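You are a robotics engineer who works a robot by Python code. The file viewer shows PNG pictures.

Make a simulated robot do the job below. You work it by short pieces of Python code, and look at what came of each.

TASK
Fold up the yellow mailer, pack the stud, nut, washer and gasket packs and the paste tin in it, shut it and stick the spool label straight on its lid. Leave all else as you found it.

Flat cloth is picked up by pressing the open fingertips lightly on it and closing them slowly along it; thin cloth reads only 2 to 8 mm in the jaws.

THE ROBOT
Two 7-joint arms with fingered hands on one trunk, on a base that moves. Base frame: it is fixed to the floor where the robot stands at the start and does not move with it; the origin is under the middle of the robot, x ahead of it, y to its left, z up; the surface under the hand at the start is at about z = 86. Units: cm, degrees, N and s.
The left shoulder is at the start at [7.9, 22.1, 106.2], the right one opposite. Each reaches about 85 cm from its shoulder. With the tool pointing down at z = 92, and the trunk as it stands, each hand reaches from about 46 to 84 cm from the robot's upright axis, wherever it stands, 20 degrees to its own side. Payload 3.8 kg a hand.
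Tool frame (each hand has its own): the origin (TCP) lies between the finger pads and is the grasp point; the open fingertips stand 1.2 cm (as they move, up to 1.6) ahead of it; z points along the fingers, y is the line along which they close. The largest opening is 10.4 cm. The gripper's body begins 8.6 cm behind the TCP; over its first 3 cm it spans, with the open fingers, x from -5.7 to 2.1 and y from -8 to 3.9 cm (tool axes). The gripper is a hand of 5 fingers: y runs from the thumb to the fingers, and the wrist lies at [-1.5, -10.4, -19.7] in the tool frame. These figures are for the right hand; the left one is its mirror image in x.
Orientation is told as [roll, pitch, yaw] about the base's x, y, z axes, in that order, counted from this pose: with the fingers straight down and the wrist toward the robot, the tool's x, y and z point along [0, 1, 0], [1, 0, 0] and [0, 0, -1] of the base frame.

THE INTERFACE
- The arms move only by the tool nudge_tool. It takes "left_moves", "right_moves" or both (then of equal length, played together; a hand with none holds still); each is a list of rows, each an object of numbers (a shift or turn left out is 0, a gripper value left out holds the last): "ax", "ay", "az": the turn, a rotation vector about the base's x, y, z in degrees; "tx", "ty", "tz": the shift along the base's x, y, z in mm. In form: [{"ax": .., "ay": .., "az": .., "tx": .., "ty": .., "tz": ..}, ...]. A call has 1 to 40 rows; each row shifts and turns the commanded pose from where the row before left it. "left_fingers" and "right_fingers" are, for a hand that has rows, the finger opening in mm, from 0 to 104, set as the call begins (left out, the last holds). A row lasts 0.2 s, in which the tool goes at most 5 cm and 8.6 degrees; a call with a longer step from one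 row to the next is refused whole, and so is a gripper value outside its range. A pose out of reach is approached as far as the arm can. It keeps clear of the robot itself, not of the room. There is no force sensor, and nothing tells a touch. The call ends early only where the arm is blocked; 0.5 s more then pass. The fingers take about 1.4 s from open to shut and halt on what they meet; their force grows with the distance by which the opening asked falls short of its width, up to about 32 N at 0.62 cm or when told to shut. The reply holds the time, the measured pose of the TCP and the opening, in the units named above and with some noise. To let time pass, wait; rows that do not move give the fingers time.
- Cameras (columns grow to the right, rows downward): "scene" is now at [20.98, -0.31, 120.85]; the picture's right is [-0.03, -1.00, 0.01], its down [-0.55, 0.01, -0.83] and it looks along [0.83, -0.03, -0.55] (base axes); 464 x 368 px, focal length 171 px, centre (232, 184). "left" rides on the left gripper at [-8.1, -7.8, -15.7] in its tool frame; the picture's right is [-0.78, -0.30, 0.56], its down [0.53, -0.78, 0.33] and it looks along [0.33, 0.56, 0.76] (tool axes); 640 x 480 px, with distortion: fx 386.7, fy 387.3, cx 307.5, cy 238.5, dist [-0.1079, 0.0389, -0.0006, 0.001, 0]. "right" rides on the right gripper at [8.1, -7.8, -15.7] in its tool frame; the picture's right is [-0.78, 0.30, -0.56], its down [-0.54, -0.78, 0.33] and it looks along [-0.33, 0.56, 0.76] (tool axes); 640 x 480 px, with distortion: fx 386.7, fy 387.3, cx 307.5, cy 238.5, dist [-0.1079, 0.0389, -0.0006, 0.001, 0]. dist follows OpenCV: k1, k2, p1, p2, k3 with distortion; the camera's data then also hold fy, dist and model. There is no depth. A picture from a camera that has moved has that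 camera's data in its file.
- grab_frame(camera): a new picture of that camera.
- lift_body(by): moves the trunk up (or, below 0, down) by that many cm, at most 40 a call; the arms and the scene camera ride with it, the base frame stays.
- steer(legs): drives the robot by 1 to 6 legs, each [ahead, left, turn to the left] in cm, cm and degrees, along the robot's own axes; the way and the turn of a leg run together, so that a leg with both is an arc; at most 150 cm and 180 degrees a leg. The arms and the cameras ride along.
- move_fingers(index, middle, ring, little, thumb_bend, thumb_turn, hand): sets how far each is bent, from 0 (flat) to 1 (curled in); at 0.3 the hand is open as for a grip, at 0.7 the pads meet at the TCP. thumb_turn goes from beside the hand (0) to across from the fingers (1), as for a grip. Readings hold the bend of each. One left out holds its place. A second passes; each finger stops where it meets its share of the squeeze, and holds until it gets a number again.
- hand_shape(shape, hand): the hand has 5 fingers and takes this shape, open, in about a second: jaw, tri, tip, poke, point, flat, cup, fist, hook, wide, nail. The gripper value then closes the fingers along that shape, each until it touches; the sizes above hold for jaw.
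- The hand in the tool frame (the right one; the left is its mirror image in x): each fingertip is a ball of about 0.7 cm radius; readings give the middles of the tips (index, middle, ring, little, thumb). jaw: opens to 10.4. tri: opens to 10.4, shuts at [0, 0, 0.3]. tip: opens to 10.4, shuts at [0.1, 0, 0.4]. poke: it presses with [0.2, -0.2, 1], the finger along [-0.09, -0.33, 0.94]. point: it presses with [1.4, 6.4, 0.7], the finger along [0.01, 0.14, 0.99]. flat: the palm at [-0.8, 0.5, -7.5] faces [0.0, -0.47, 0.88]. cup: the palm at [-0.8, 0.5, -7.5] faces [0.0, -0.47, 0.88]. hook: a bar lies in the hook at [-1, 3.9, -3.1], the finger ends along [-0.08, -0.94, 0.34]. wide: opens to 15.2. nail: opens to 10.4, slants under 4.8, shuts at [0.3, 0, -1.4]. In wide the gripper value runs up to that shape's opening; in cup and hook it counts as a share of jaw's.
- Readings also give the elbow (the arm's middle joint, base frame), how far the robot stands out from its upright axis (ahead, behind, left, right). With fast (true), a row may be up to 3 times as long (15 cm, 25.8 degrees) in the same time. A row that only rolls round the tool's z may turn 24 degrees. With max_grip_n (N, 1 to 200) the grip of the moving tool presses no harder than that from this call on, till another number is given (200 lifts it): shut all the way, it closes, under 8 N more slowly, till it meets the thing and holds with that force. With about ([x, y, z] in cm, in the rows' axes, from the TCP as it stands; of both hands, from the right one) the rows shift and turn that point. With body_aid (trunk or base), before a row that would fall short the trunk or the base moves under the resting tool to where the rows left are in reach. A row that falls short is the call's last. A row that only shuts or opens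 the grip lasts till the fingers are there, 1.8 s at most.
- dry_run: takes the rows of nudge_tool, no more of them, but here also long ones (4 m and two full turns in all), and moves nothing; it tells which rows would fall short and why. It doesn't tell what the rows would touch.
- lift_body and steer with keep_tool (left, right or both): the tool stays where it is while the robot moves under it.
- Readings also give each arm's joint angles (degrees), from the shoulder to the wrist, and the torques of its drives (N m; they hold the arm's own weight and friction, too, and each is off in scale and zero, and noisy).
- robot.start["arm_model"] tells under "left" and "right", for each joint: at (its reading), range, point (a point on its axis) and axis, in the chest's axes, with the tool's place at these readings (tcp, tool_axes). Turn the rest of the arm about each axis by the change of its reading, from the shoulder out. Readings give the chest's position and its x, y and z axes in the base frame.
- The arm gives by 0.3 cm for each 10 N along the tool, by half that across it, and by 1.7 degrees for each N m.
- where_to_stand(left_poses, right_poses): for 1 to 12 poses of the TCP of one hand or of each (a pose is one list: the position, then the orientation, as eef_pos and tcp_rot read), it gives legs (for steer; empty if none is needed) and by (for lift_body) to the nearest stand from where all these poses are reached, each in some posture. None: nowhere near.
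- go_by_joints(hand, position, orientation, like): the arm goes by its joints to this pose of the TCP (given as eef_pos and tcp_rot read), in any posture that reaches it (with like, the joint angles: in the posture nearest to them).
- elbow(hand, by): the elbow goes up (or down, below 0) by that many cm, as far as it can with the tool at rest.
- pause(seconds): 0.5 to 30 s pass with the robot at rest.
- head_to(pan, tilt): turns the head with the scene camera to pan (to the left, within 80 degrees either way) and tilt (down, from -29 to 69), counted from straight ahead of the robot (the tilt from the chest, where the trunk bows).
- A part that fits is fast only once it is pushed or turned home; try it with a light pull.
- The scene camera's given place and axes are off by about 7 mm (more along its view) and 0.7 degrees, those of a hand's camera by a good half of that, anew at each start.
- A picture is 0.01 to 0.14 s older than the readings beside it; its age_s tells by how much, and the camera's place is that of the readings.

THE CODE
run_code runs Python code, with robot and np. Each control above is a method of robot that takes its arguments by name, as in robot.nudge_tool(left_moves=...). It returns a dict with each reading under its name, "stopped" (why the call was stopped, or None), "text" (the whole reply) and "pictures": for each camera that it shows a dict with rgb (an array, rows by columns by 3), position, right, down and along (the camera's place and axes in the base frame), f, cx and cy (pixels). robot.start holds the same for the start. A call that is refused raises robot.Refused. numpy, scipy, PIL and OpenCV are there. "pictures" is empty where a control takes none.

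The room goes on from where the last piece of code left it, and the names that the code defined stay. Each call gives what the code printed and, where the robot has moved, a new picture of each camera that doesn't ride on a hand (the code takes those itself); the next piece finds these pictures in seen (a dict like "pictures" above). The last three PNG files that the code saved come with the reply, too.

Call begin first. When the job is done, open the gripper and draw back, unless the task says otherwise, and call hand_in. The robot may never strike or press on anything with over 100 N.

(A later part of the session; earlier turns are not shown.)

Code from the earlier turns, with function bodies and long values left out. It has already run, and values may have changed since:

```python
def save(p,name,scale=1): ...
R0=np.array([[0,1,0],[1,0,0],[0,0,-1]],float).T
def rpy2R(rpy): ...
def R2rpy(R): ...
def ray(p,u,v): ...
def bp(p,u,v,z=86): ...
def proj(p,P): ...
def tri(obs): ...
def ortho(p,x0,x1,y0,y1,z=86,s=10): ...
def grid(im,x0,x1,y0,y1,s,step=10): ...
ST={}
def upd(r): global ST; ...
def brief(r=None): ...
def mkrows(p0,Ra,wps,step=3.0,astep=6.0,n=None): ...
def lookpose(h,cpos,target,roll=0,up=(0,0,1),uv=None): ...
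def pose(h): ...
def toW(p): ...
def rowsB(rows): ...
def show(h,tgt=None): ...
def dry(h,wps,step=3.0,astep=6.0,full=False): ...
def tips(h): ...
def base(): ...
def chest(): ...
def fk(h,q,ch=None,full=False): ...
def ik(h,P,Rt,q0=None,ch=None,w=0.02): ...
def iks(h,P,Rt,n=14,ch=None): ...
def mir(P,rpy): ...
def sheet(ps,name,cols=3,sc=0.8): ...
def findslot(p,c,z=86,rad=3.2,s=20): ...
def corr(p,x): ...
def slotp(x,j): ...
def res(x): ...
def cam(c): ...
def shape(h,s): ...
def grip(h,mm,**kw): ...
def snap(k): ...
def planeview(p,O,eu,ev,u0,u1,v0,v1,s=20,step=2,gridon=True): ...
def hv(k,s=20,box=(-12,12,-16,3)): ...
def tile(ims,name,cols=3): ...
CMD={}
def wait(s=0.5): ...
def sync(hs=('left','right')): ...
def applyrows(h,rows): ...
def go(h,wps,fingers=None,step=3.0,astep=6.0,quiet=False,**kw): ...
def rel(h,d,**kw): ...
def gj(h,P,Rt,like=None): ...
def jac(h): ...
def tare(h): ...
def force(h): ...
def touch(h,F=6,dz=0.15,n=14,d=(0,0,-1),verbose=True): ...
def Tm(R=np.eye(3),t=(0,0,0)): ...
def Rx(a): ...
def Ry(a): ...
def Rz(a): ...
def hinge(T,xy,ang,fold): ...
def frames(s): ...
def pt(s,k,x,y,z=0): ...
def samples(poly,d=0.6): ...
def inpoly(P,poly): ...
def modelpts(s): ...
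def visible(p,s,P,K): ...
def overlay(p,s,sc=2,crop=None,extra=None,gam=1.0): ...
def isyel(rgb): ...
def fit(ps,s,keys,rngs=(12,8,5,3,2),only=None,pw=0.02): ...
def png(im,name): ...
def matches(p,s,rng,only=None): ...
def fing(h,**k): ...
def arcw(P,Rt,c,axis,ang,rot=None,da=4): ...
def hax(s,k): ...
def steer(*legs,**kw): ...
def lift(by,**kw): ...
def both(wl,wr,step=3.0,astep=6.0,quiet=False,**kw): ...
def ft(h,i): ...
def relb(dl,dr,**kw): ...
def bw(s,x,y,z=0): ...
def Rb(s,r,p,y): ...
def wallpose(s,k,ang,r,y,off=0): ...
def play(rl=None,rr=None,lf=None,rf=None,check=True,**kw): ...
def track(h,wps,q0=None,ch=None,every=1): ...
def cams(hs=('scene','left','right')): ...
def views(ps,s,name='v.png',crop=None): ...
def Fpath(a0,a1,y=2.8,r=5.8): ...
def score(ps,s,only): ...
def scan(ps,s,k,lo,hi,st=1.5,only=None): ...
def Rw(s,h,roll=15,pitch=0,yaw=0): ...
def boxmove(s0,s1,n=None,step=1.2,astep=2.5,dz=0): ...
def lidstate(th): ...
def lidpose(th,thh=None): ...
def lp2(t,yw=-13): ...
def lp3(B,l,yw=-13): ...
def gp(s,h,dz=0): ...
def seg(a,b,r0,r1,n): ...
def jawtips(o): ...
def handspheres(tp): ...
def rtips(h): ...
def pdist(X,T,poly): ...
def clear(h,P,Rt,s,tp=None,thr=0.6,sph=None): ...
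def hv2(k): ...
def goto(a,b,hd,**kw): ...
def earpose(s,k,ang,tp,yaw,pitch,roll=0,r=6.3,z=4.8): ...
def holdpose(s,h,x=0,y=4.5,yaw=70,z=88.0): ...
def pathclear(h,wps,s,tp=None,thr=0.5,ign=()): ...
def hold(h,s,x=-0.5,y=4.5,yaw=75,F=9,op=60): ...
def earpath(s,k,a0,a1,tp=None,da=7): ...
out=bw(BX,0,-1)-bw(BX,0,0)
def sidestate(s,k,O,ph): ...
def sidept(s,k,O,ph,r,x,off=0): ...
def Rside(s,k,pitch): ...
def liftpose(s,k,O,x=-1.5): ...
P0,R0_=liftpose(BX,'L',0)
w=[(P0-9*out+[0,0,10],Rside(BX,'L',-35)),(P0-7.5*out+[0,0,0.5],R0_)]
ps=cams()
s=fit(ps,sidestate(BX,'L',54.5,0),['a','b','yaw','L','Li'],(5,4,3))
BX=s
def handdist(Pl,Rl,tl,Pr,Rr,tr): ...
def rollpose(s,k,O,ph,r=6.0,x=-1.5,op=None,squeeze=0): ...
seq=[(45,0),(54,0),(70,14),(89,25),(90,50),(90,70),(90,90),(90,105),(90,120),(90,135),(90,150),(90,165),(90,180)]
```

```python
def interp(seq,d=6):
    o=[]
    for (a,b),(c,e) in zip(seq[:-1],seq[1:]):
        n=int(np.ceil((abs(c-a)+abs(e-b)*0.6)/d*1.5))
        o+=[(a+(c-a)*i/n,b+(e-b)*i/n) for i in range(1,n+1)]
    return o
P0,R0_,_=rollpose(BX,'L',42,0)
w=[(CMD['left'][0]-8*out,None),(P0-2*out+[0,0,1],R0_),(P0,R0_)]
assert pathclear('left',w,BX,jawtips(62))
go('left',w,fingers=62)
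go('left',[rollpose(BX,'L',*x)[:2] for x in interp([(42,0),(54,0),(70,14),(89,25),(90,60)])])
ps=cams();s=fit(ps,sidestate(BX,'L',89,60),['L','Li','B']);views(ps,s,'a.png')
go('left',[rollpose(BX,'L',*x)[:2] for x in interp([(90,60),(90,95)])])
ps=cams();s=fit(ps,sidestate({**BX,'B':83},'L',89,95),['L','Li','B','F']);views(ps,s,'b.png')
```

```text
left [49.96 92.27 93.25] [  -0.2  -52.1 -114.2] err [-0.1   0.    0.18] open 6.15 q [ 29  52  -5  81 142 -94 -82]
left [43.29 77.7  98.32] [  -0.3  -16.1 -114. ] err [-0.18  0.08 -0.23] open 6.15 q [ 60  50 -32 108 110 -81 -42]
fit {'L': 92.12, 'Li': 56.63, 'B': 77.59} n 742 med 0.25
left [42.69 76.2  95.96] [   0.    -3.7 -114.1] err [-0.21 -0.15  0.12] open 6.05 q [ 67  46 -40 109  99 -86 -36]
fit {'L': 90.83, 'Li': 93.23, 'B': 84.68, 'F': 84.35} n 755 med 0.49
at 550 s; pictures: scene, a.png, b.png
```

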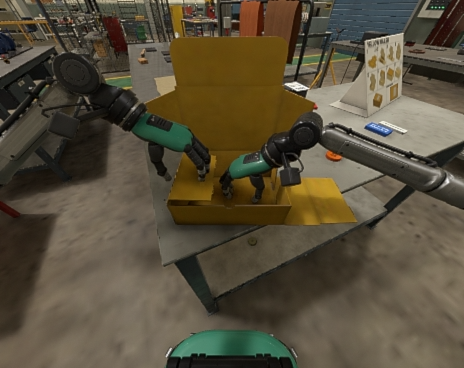

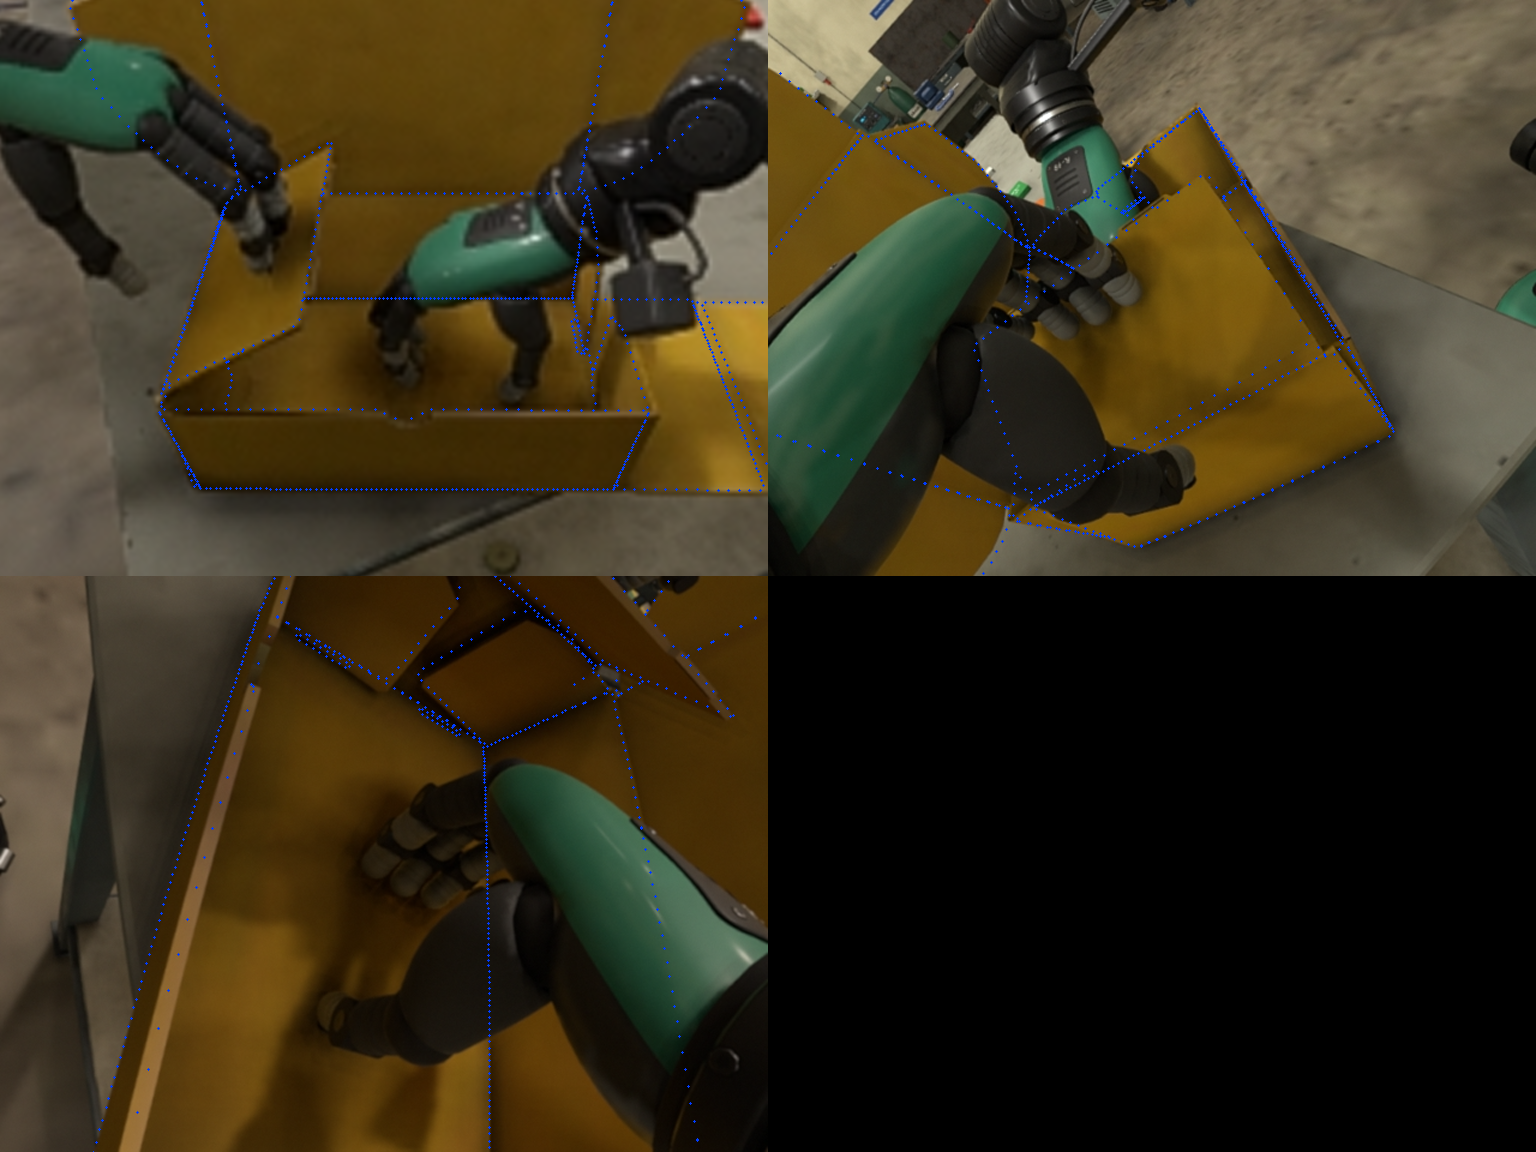

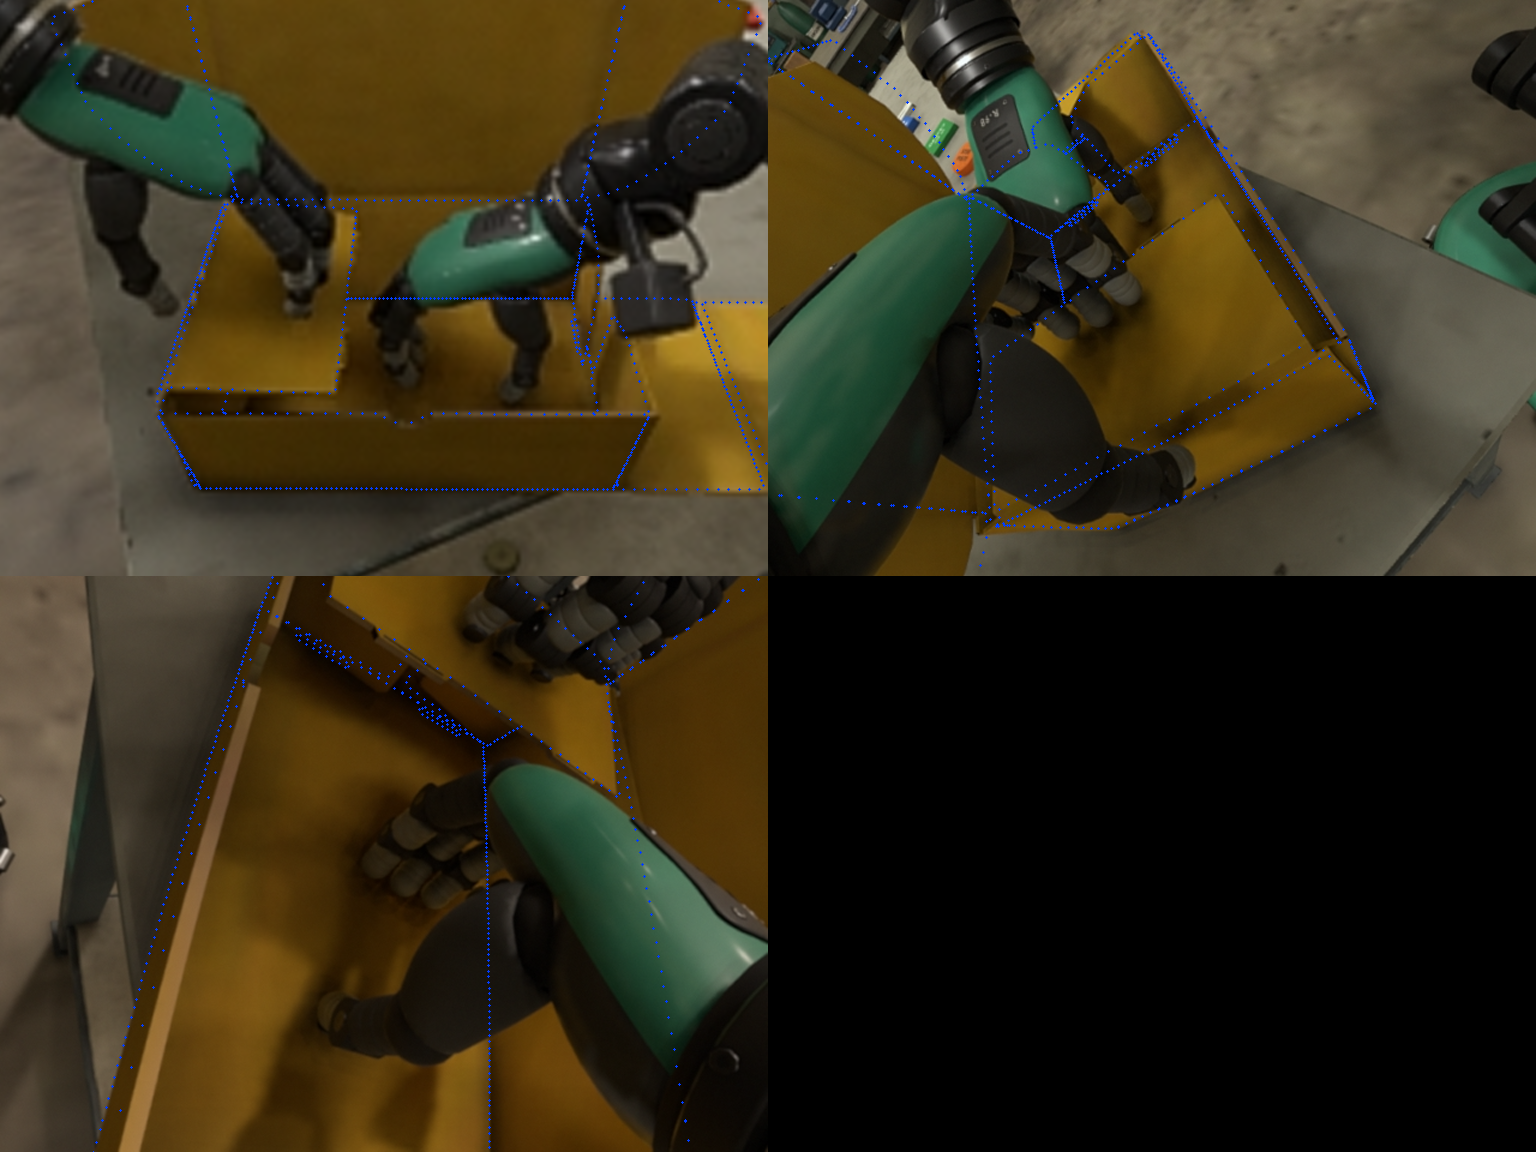

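```python
tare('left')
def rollstep(h,k,phs,sq=0,**kw):
    for ph in phs:
        P,Rt,op=rollpose(BX,k,90,ph,squeeze=sq)
        go(h,(P,Rt),fingers=float(op) if abs(op-LASTOP[0])>=3.5 else None,step=0.6,quiet=True,**kw)
        if abs(op-LASTOP[0])>=3.5: LASTOP[0]=op
        print(ph,'op %.0f'%op,ST[h+'_opening'],(pose(h)[0]-P).round(2),force(h).round(1))
LASTOP=[62]
rollstep('left','L',(105,113,120))
ps=cams();s=fit(ps,sidestate({**BX,'B':80},'L',90,120),['L','Li','B','F']);views(ps,s,'a.png')
rollstep('left','L',(128,135,142))
ps=cams();s=fit(ps,sidestate({**BX,'B':83},'L',90,140),['L','Li','B','F']);views(ps,s,'b.png')
```

```text
105 op 59 6.16 [-0.22 -0.06  0.36] [-1.3 -1.8  1.2]
113 op 58 5.79 [-0.23 -0.2   0.67] [-1.7 -5.7  8. ]
120 op 56 5.82 [-0.26 -0.39  1.17] [-0.8 -9.3 15.4]
fit {'L': 88.94, 'Li': 106.99, 'B': 78.34, 'F': 84.25} n 787 med 0.5
128 op 53 5.24 [-0.29 -0.23  1.88] [ 0.1 -9.2 25.6]
135 op 49 5.25 [-0.44 -0.32  2.34] [  0.8 -11.3  34. ]
Traceback (most recent call last):
  File "code76", line 12, in <module>
    rollstep('left','L',(128,135,142))
    ~~~~~~~~^^^^^^^^^^^^^^^^^^^^^^^^^^
  File "code76", line 6, in rollstep
    go(h,(P,Rt),fingers=float(op) if abs(op-LASTOP[0])>=3.5 else None,step=0.6,quiet=True,**kw)
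    ~~^^^^^^^^^^^^^^^^^^^^^^^^^^^^^^^^^^^^^^^^^^^^^^^^^^^^^^^^^^^^^^^^^^^^^^^^^^^^^^^^^^^^^^^^^
  File "code18", line 34, in go
    ok=play(rl=rows,lf=fingers,**kw) if h=='left' else play(rr=rows,rf=fingers,**kw)
       ~~~~^^^^^^^^^^^^^^^^^^^^^^^^^
  File "code37", line 21, in play
    msg=str(r['stopped'])+str([l for l in r['text'].split('\n') if 'short' in l]); sync(hs); raise RuntimeError('STOPPED '+msg)
                                                                                             ^^^^^^^^^^^^^^^^^^^^^^^^^^^^^^^^^^
RuntimeError: STOPPED stopped in row 2 (left hand): the arm was blocked; the commanded pose is now the measured one[]
at 556 s; pictures: scene, a.png
```

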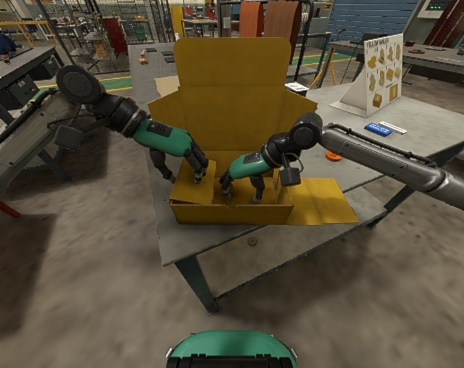

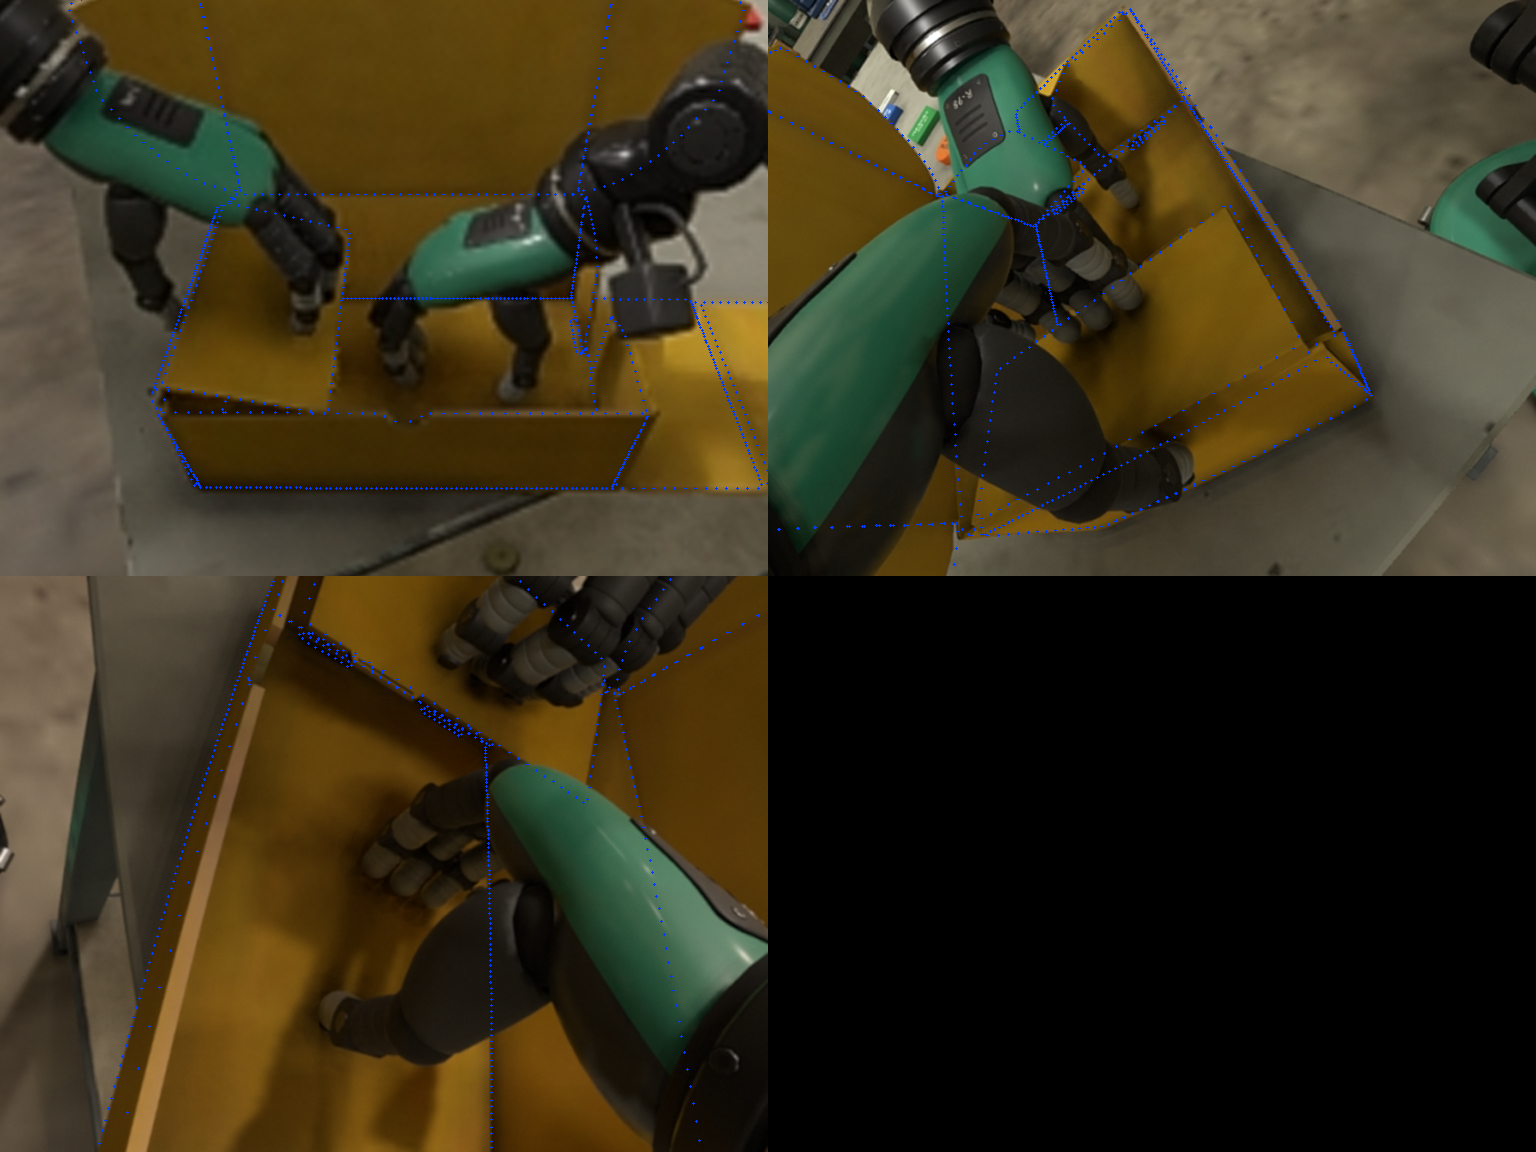

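```python
show('left');print(force('left').round(1),tips('left').round(1))
ps=cams();s=fit(ps,sidestate({**BX,'B':80},'L',90,105),['a','b','yaw','L','Li','B','F']);views(ps,s,'a.png')
BX={**BX,'a':s['a'],'b':s['b'],'yaw':s['yaw']}
go('left',[rollpose(BX,'L',90,ph,op=62)[:2] for ph in(100,90,80)],fingers=62,step=1);wait(0.5)
ps=cams();s=fit(ps,sidestate({**s},'L',90,80),['a','b','yaw','L','Li','B','F'])
png(overlay(ps[2],None,2,gam=0.6),'r.png');png(overlay(ps[2],s,2,gam=0.6),'r2.png')
```

```text
left [43.   76.25 94.93] [   1.4   -4.9 -114. ]  open 3.95 q [ 65  48 -40 110  99 -83 -38]
[-0.5 -5.4  8. ] [[41.4 74.  94.8]
 [42.9 73.3 94.9]
 [44.5 73.1 95.2]
 [45.9 72.5 96.4]
 [44.1 78.7 94.4]]
fit {'a': 40.14, 'b': 65.91, 'yaw': -24.39, 'L': 88.91, 'Li': 107.65, 'B': 79.56, 'F': 82.76} n 835 med 0.5
left [43.16 76.11 96.29] [-1.000e-01 -7.300e+00 -1.145e+02] err [ 0.1   0.15 -0.82] open 4.39 q [ 65  47 -39 108 102 -84 -38]
fit {'a': 40.13, 'b': 66.09, 'yaw': -24.46, 'L': 90.89, 'Li': 85.53, 'B': 78.63, 'F': 83.22} n 743 med 0.47
at 559 s; pictures: scene, a.png, r.png, r2.png
```

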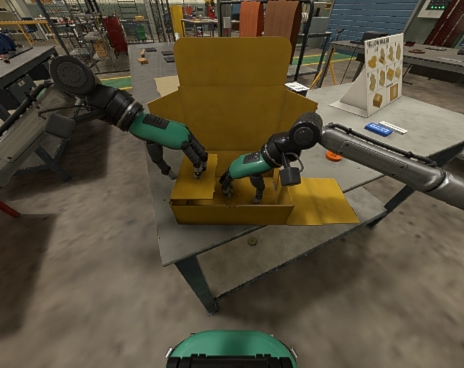

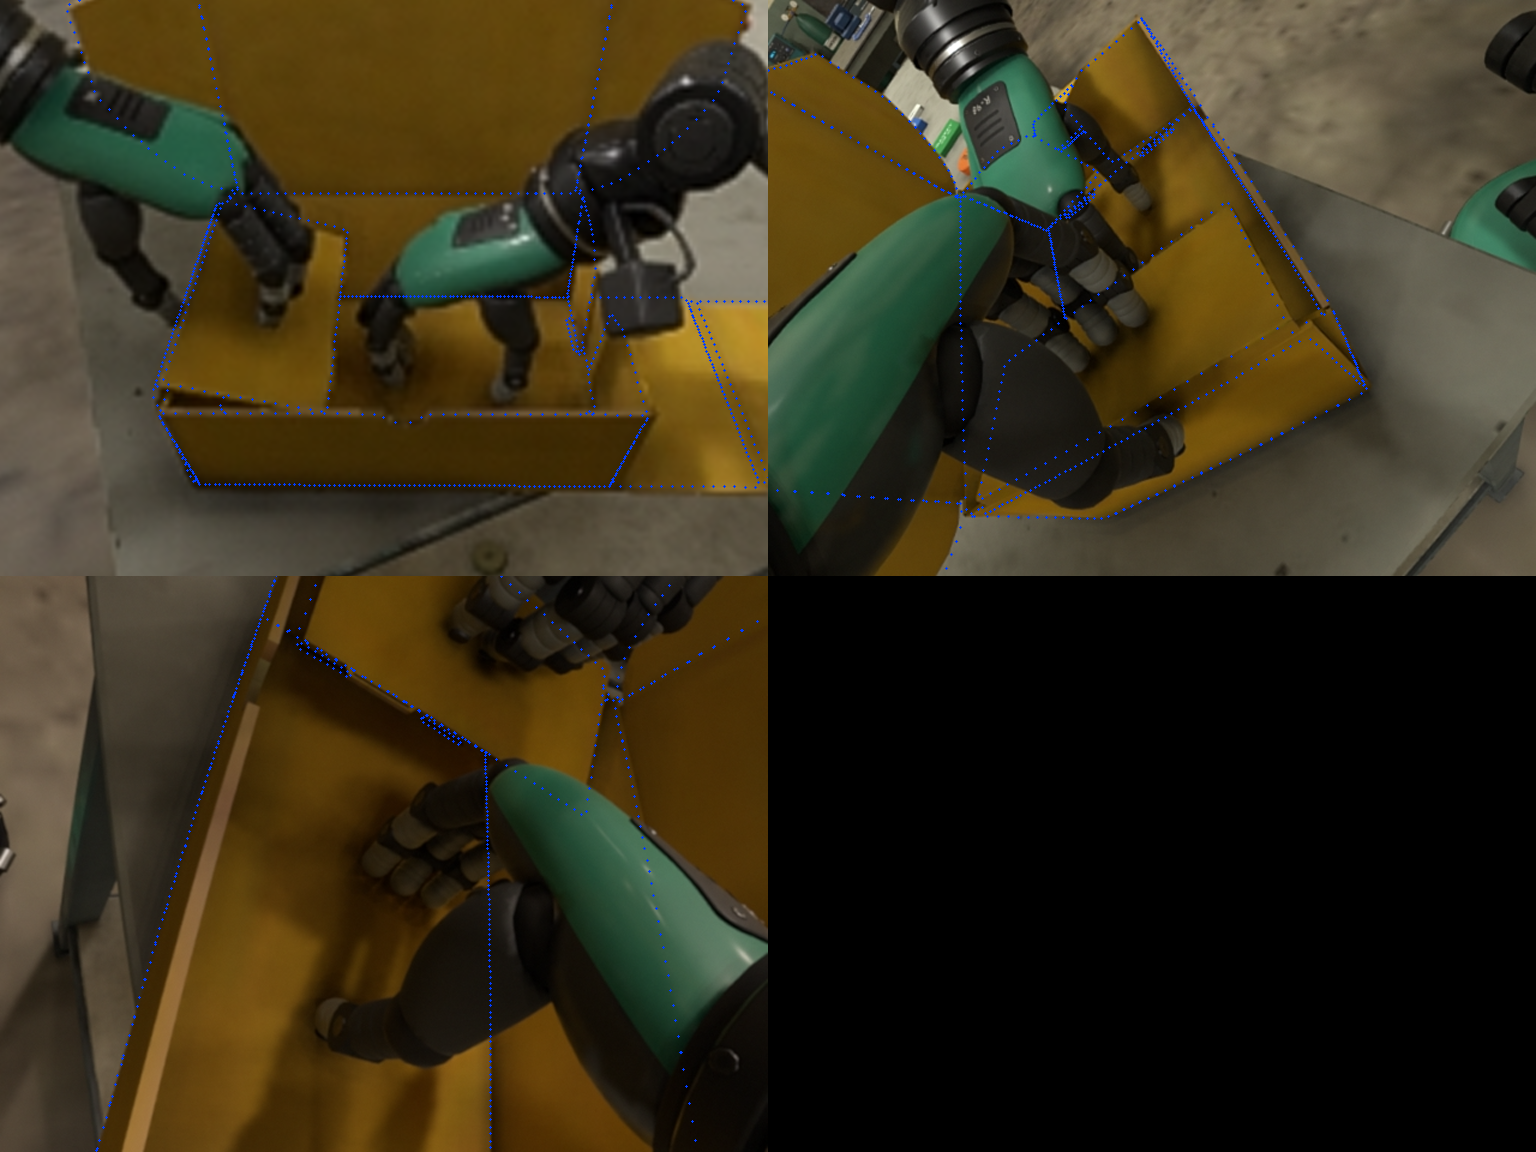

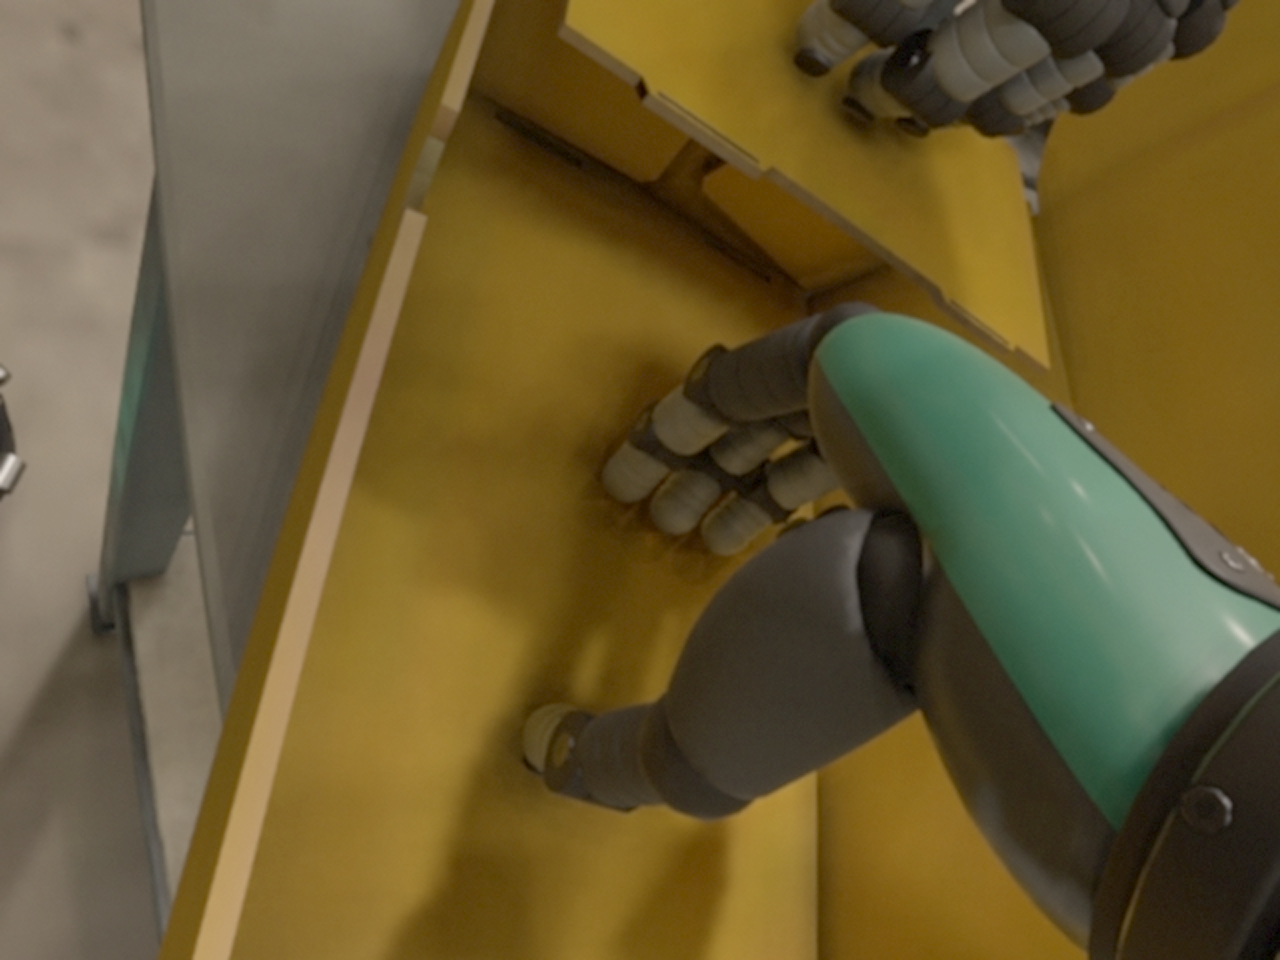

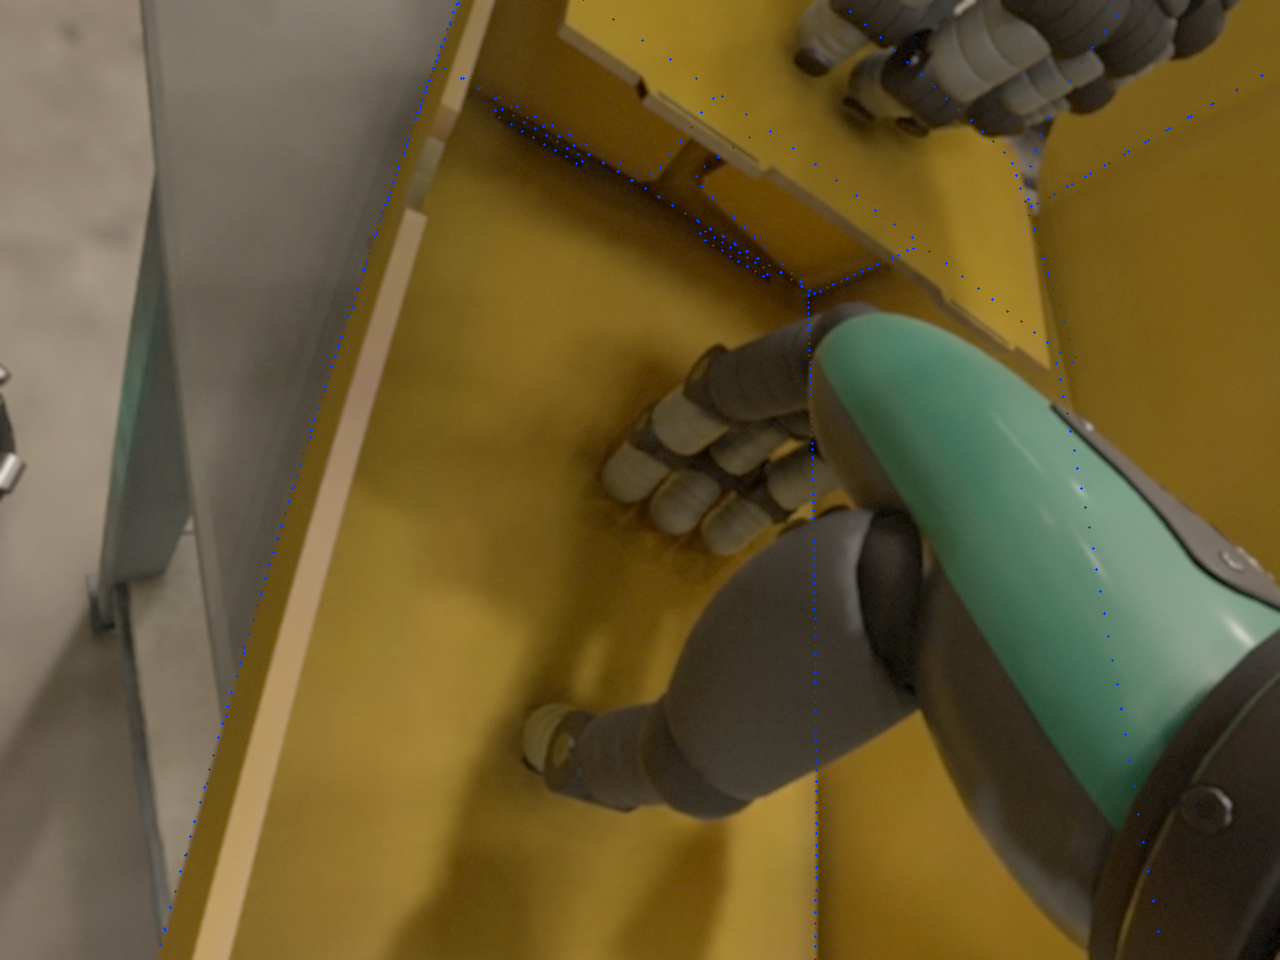

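```python
wait(0.5);show('left',CMD['left'][0]);print(ST['left_fingertips'],force('left').round(1),CMD['left'][0],R2rpy(CMD['left'][1]))
BX={**BX,'a':s['a'],'b':s['b'],'yaw':s['yaw'],'F':84,'B':78.5,'L':90,'Li':90}
def earpinch(s,B,dz=0):
    return pt({**s,'B':B},'BR',5.7,6.2)+[0,0,dz],Rz(s['yaw'])@Ry(-28)@Rz(90)@R0
for B_ in(78.5,90):
    for op in(35,2): print(B_,op,clear('right',*earpinch(BX,B_),{**BX,'B':B_},jawtips(op)),'##',handdist(*pose('left'),rtips('left'),*earpinch(BX,B_),jawtips(op)))
P0,R0_=earpinch(BX,78.5)
w=[(CMD['right'][0]+[0,0,12],None),(P0-8*R0_[:,2],R0_),(P0,R0_)]
print(pathclear('right',w,BX,jawtips(35),0.3,('floor','table')),dry('right',w))
```

```text
left [43.14 76.11 96.24] [-1.000e-01 -7.300e+00 -1.145e+02] err [ 0.08  0.15 -0.87] open 4.21 q [ 65  47 -39 108 102 -84 -38]
[[-0.64, 2.7, 0.41], [1.06, 3.04, 0.47], [2.6, 2.27, 0.1], [4.31, 2.55, -1.19], [-0.02, -2.86, 0.29]] [-1.  -1.1 -3.8] [43.05687248 75.96710184 97.10559574] [   0.           -8.67647059 -114.3866897 ]
78.5 35  ## f1-f1 12.2
78.5 2 BR:tip0 -0.1,tip4 0.0,tip1 0.0,tip2 0.2 ## f1-f1 12.7
90 35  ## f1-f1 12.1
90 2 BR:tip0 -0.1,tip4 0.0,tip1 0.0,tip2 0.2 ## f1-f1 12.6
True every row is in reach
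at 559 s; pictures: scene
```

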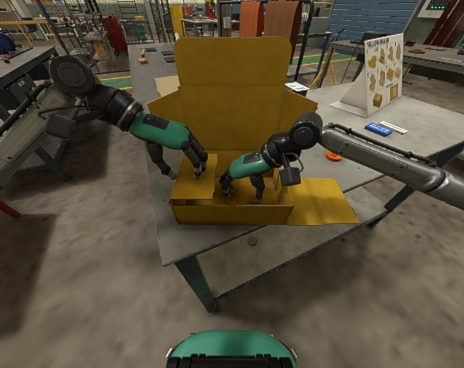

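```python
sync('left')
r=grip('left',66);print(r['left_opening'],r['left_fingertips'],r['left_bend'],r['t']);wait(1);print(ST['left_opening'],ST['left_fingertips'])
print([l for l in r['text'].split('\n') if not l.startswith(('left_','right_'))])
```

```text
6.53 [[-0.61, 4.01, 0.38], [1.07, 4.08, 0.42], [2.67, 4.11, 0.07], [4.3, 4.18, -1.3], [0.05, -4.09, 0.21]] [0.45, 0.44, 0.45, 0.45, 0.46, 0.99] 561.6
6.51 [[-0.61, 4.01, 0.38], [1.12, 4.0, 0.34], [2.67, 4.11, 0.07], [4.3, 4.18, -1.3], [0.05, -4.09, 0.21]]
['t: 561.6', "left joints allow a turn about the tool's z of: [140.0, -220.0]", 'trunk travel left (down, up): [-18.7, 27.0]', 'robot x, y, heading: [31.62, 79.25, -47.6]', 'stands out: [53.3, 36.6, 50.2, 48.2]', 'chest position: [33.1, 77.71, 111.25]', 'chest axes: [[0.6637, -0.7236, -0.1896], [0.737, 0.6759, -0.0001], [0.1282, -0.1397, 0.9819]]', 'head pan, tilt: [-0.1, 34.9]']
at 563 s; pictures: scene
```

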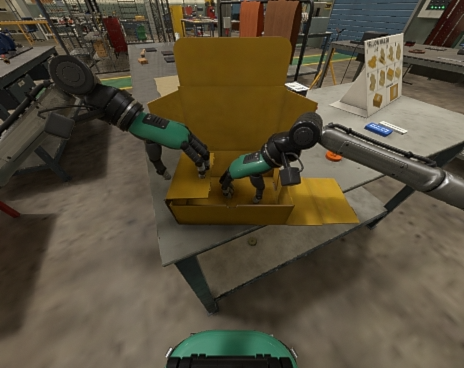

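```python
P,Rt,_=rollpose(BX,'L',90,88,op=66);go('left',(P,Rt),step=1)
go('right',w[:2],fingers=35)
ps=cams();s=fit(ps,sidestate(BX,'L',88,88),['a','b','yaw','L','Li','B','F','BR']);views(ps,s,'a.png')
BX={**BX,'a':s['a'],'b':s['b'],'yaw':s['yaw']}
go('right',earpinch(BX,s['B']),step=1.5)
grip('right',0,max_grip_n=5);wait(0.5);print(ST['right_opening']);tare('right')
for B_ in(83,87,90):
    go('right',earpinch(BX,B_),step=0.5,quiet=True);print(B_,force('right').round(1))
ps=cams();s=fit(ps,sidestate({**s,'B':89},'L',88,88),['a','b','yaw','L','Li','B','F','lid']);views(ps,s,'b.png')
```

```text
left [43.18 76.11 96.48] [  -0.2   -5.9 -114.4] err [0.14 0.   0.05] open 6.5 q [ 67  46 -40 108 101 -85 -37]
right [ 35.65  55.21 100.56] [-28.5   0.   65.6] err [0.24 0.13 0.17] open 3.28 q [ 82  64 -54 125  92 -65 -40]
fit {'a': 40.0, 'b': 66.01, 'yaw': -24.51, 'L': 81.45, 'Li': 96.97, 'B': 77.19, 'F': 84.9, 'BR': 91.68} n 955 med 0.49
right [38.9  53.36 93.56] [-28.2   0.1  65.4] err [ 0.06 -0.02  0.13] open 3.28 q [ 74  62 -58 119  86 -58 -46]
0.0
83 [-0.1 -0.1  2.5]
87 [-0.4 -0.5  3.2]
90 [-1.2 -0.1  4.5]
fit {'a': 39.87, 'b': 65.73, 'yaw': -24.93, 'L': 78.34, 'Li': 98.48, 'B': 88.24, 'F': 84.36, 'lid': 9.65} n 697 med 0.47
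at 572 s; pictures: scene, a.png, b.png
```

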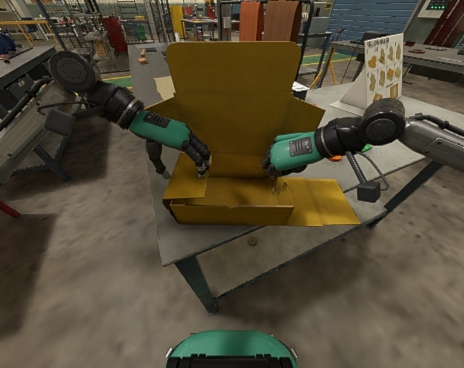

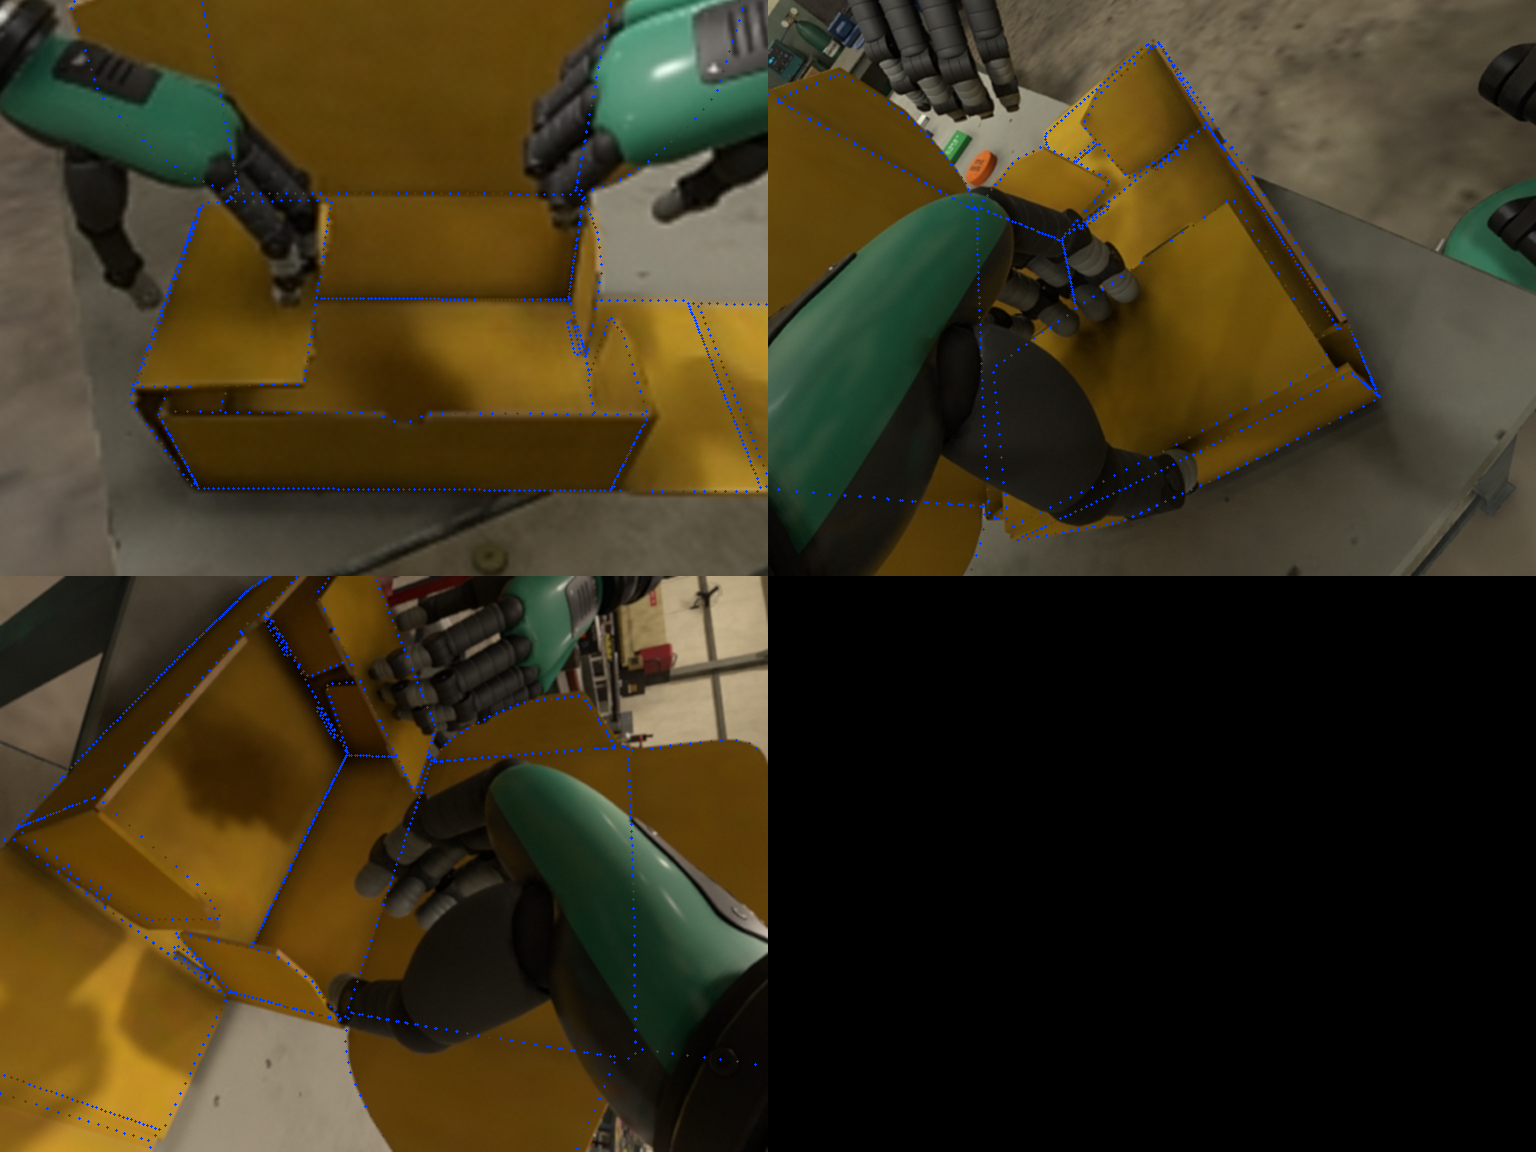

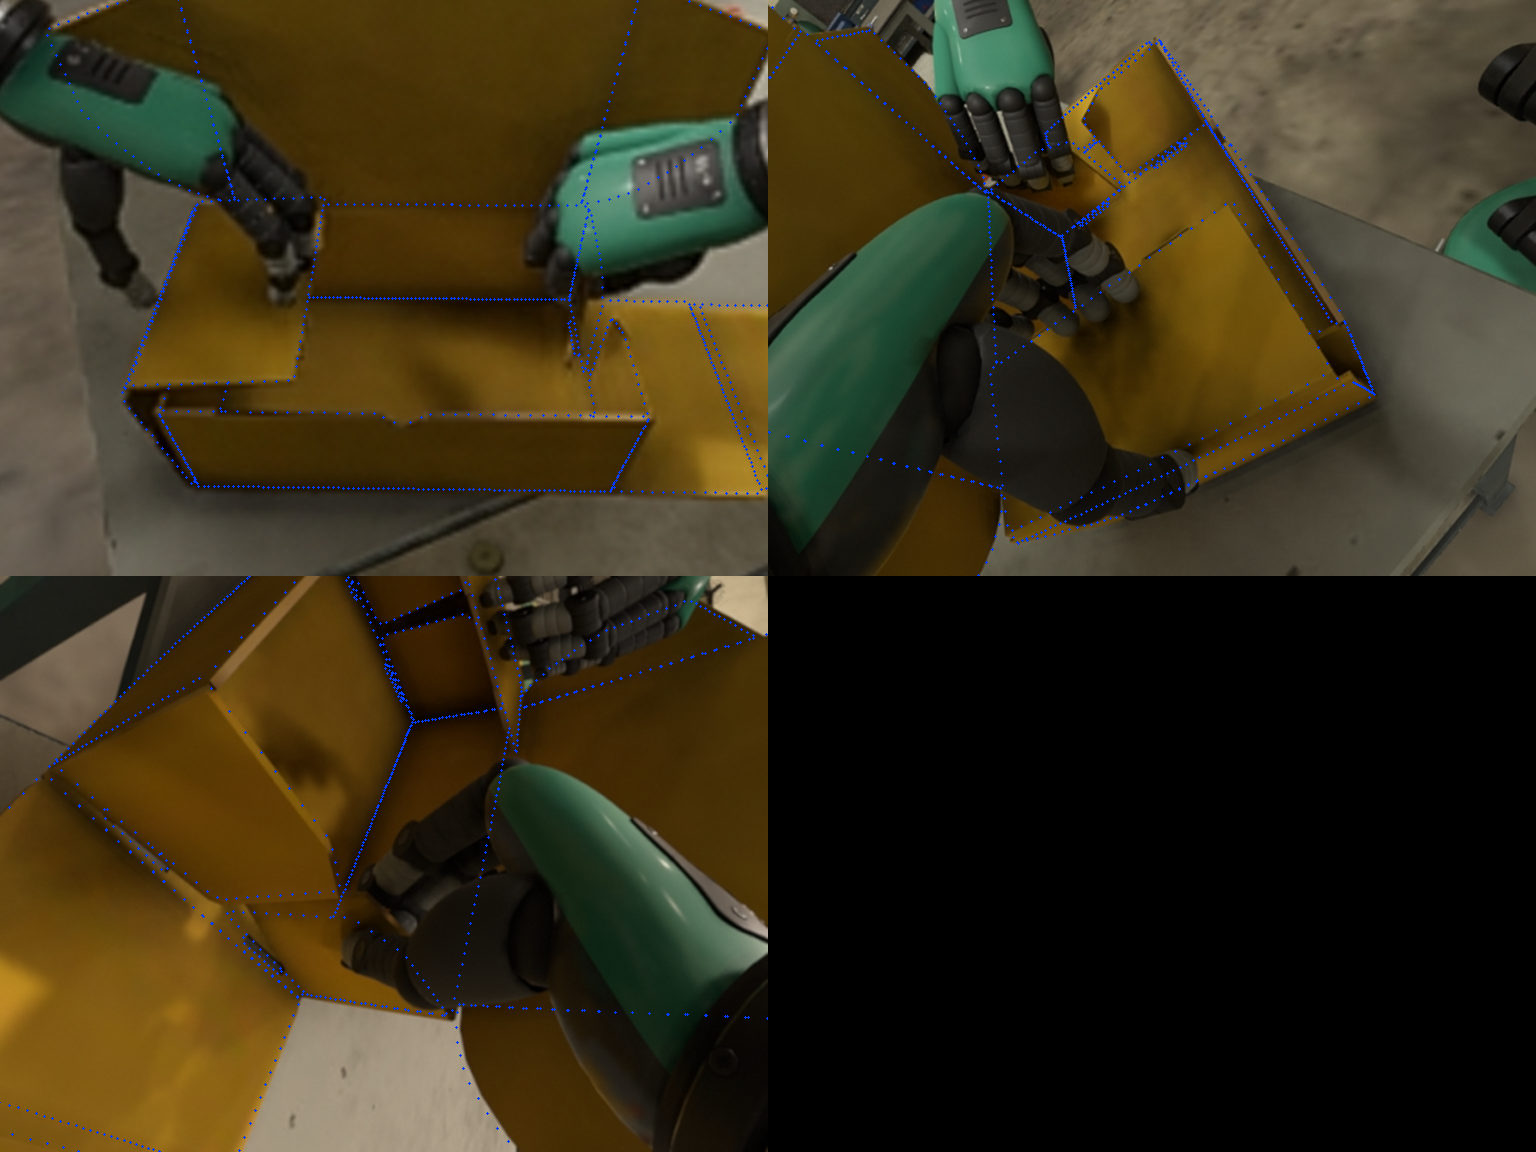

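```python
BX={**BX,'a':s['a'],'b':s['b'],'yaw':s['yaw'],'B':88.5,'lid':9.5}
def tobox(s,X): T=frames(s)['floor'];return (np.array(X)-T[:3,3])@T[:3,:3]
def ftpose(s,k,f,t,x=-1.5):
    sg=1 if k=='L' else -1;d=np.array(f)-np.array(t);op=(np.linalg.norm(d)-1.5)*10
    pitch=-np.degrees(np.arctan2(d[1],-d[0]));Rt=Rside(s,k,pitch);m=(np.array(f)+np.array(t))/2
    return bw(s,x,m[0]*sg,m[1])-Rt@np.array([0,0,0.33]),Rt,float(op)
print(tobox(BX,tips('left')).round(1))
def ftgo(h,k,f,t,step=0.6,**kw):
    P,Rt,op=ftpose(BX,k,f,t)
    go(h,(P,Rt),fingers=max(0,op),step=step,astep=3,quiet=True,**kw);F=force(h)@Rz(BX['yaw'])
    tb=tobox(BX,tips(h));print('op %.0f'%op,ST[h+'_opening'],'f',tb[1,1:].round(1),'t',tb[4,1:].round(1),'F',F.round(1));return F
tare('left')
for f,t in[((6.5,9.8),(14.9,10.3)),((6.5,9.8),(15.7,10.3)),((6.5,9.8),(15.8,7.3)),((6.5,9.8),(15.0,7.3)),((6.5,9.8),(14.3,7.3)),((6.4,9.8),(13.6,7.3))]: ftgo('left','L',f,t)
ps=cams();s=fit(ps,sidestate(BX,'L',88,88),['a','b','yaw','L','Li','B','F','lid']);views(ps,s,'b.png')
```

```text
[[-1.9  6.8 10.4]
 [-0.3  6.9 10.5]
 [ 1.3  6.8 10.7]
 [ 3.   6.8 12. ]
 [-1.4 14.9  9.7]]
op 69 6.83 f [6.6 9.8] t [15.  10.5] F [-0.1 -0.8 -0.4]
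op 77 7.63 f [6.5 9.7] t [15.9 10.2] F [-0.2  0.2  0.3]
op 81 8.01 f [ 6.5 10. ] t [16.   7.6] F [ 0.2 -0.1  1.2]
op 74 5.18 f [7.2 9.4] t [13.2  7.8] F [ 0.2  0.4 -0.8]
op 67 4.5 f [7.2 9.6] t [12.8  8.1] F [0.2 1.7 0.8]
op 61 6.42 f [6.2 9.8] t [13.8  7.2] F [ 0.5 -0.5 -0.4]
fit {'a': 39.46, 'b': 65.48, 'yaw': -24.16, 'L': 83.91, 'Li': 93.9, 'B': 95.7, 'F': 83.5, 'lid': -2.04} n 642 med 0.32
at 578 s; pictures: scene, b.png
```

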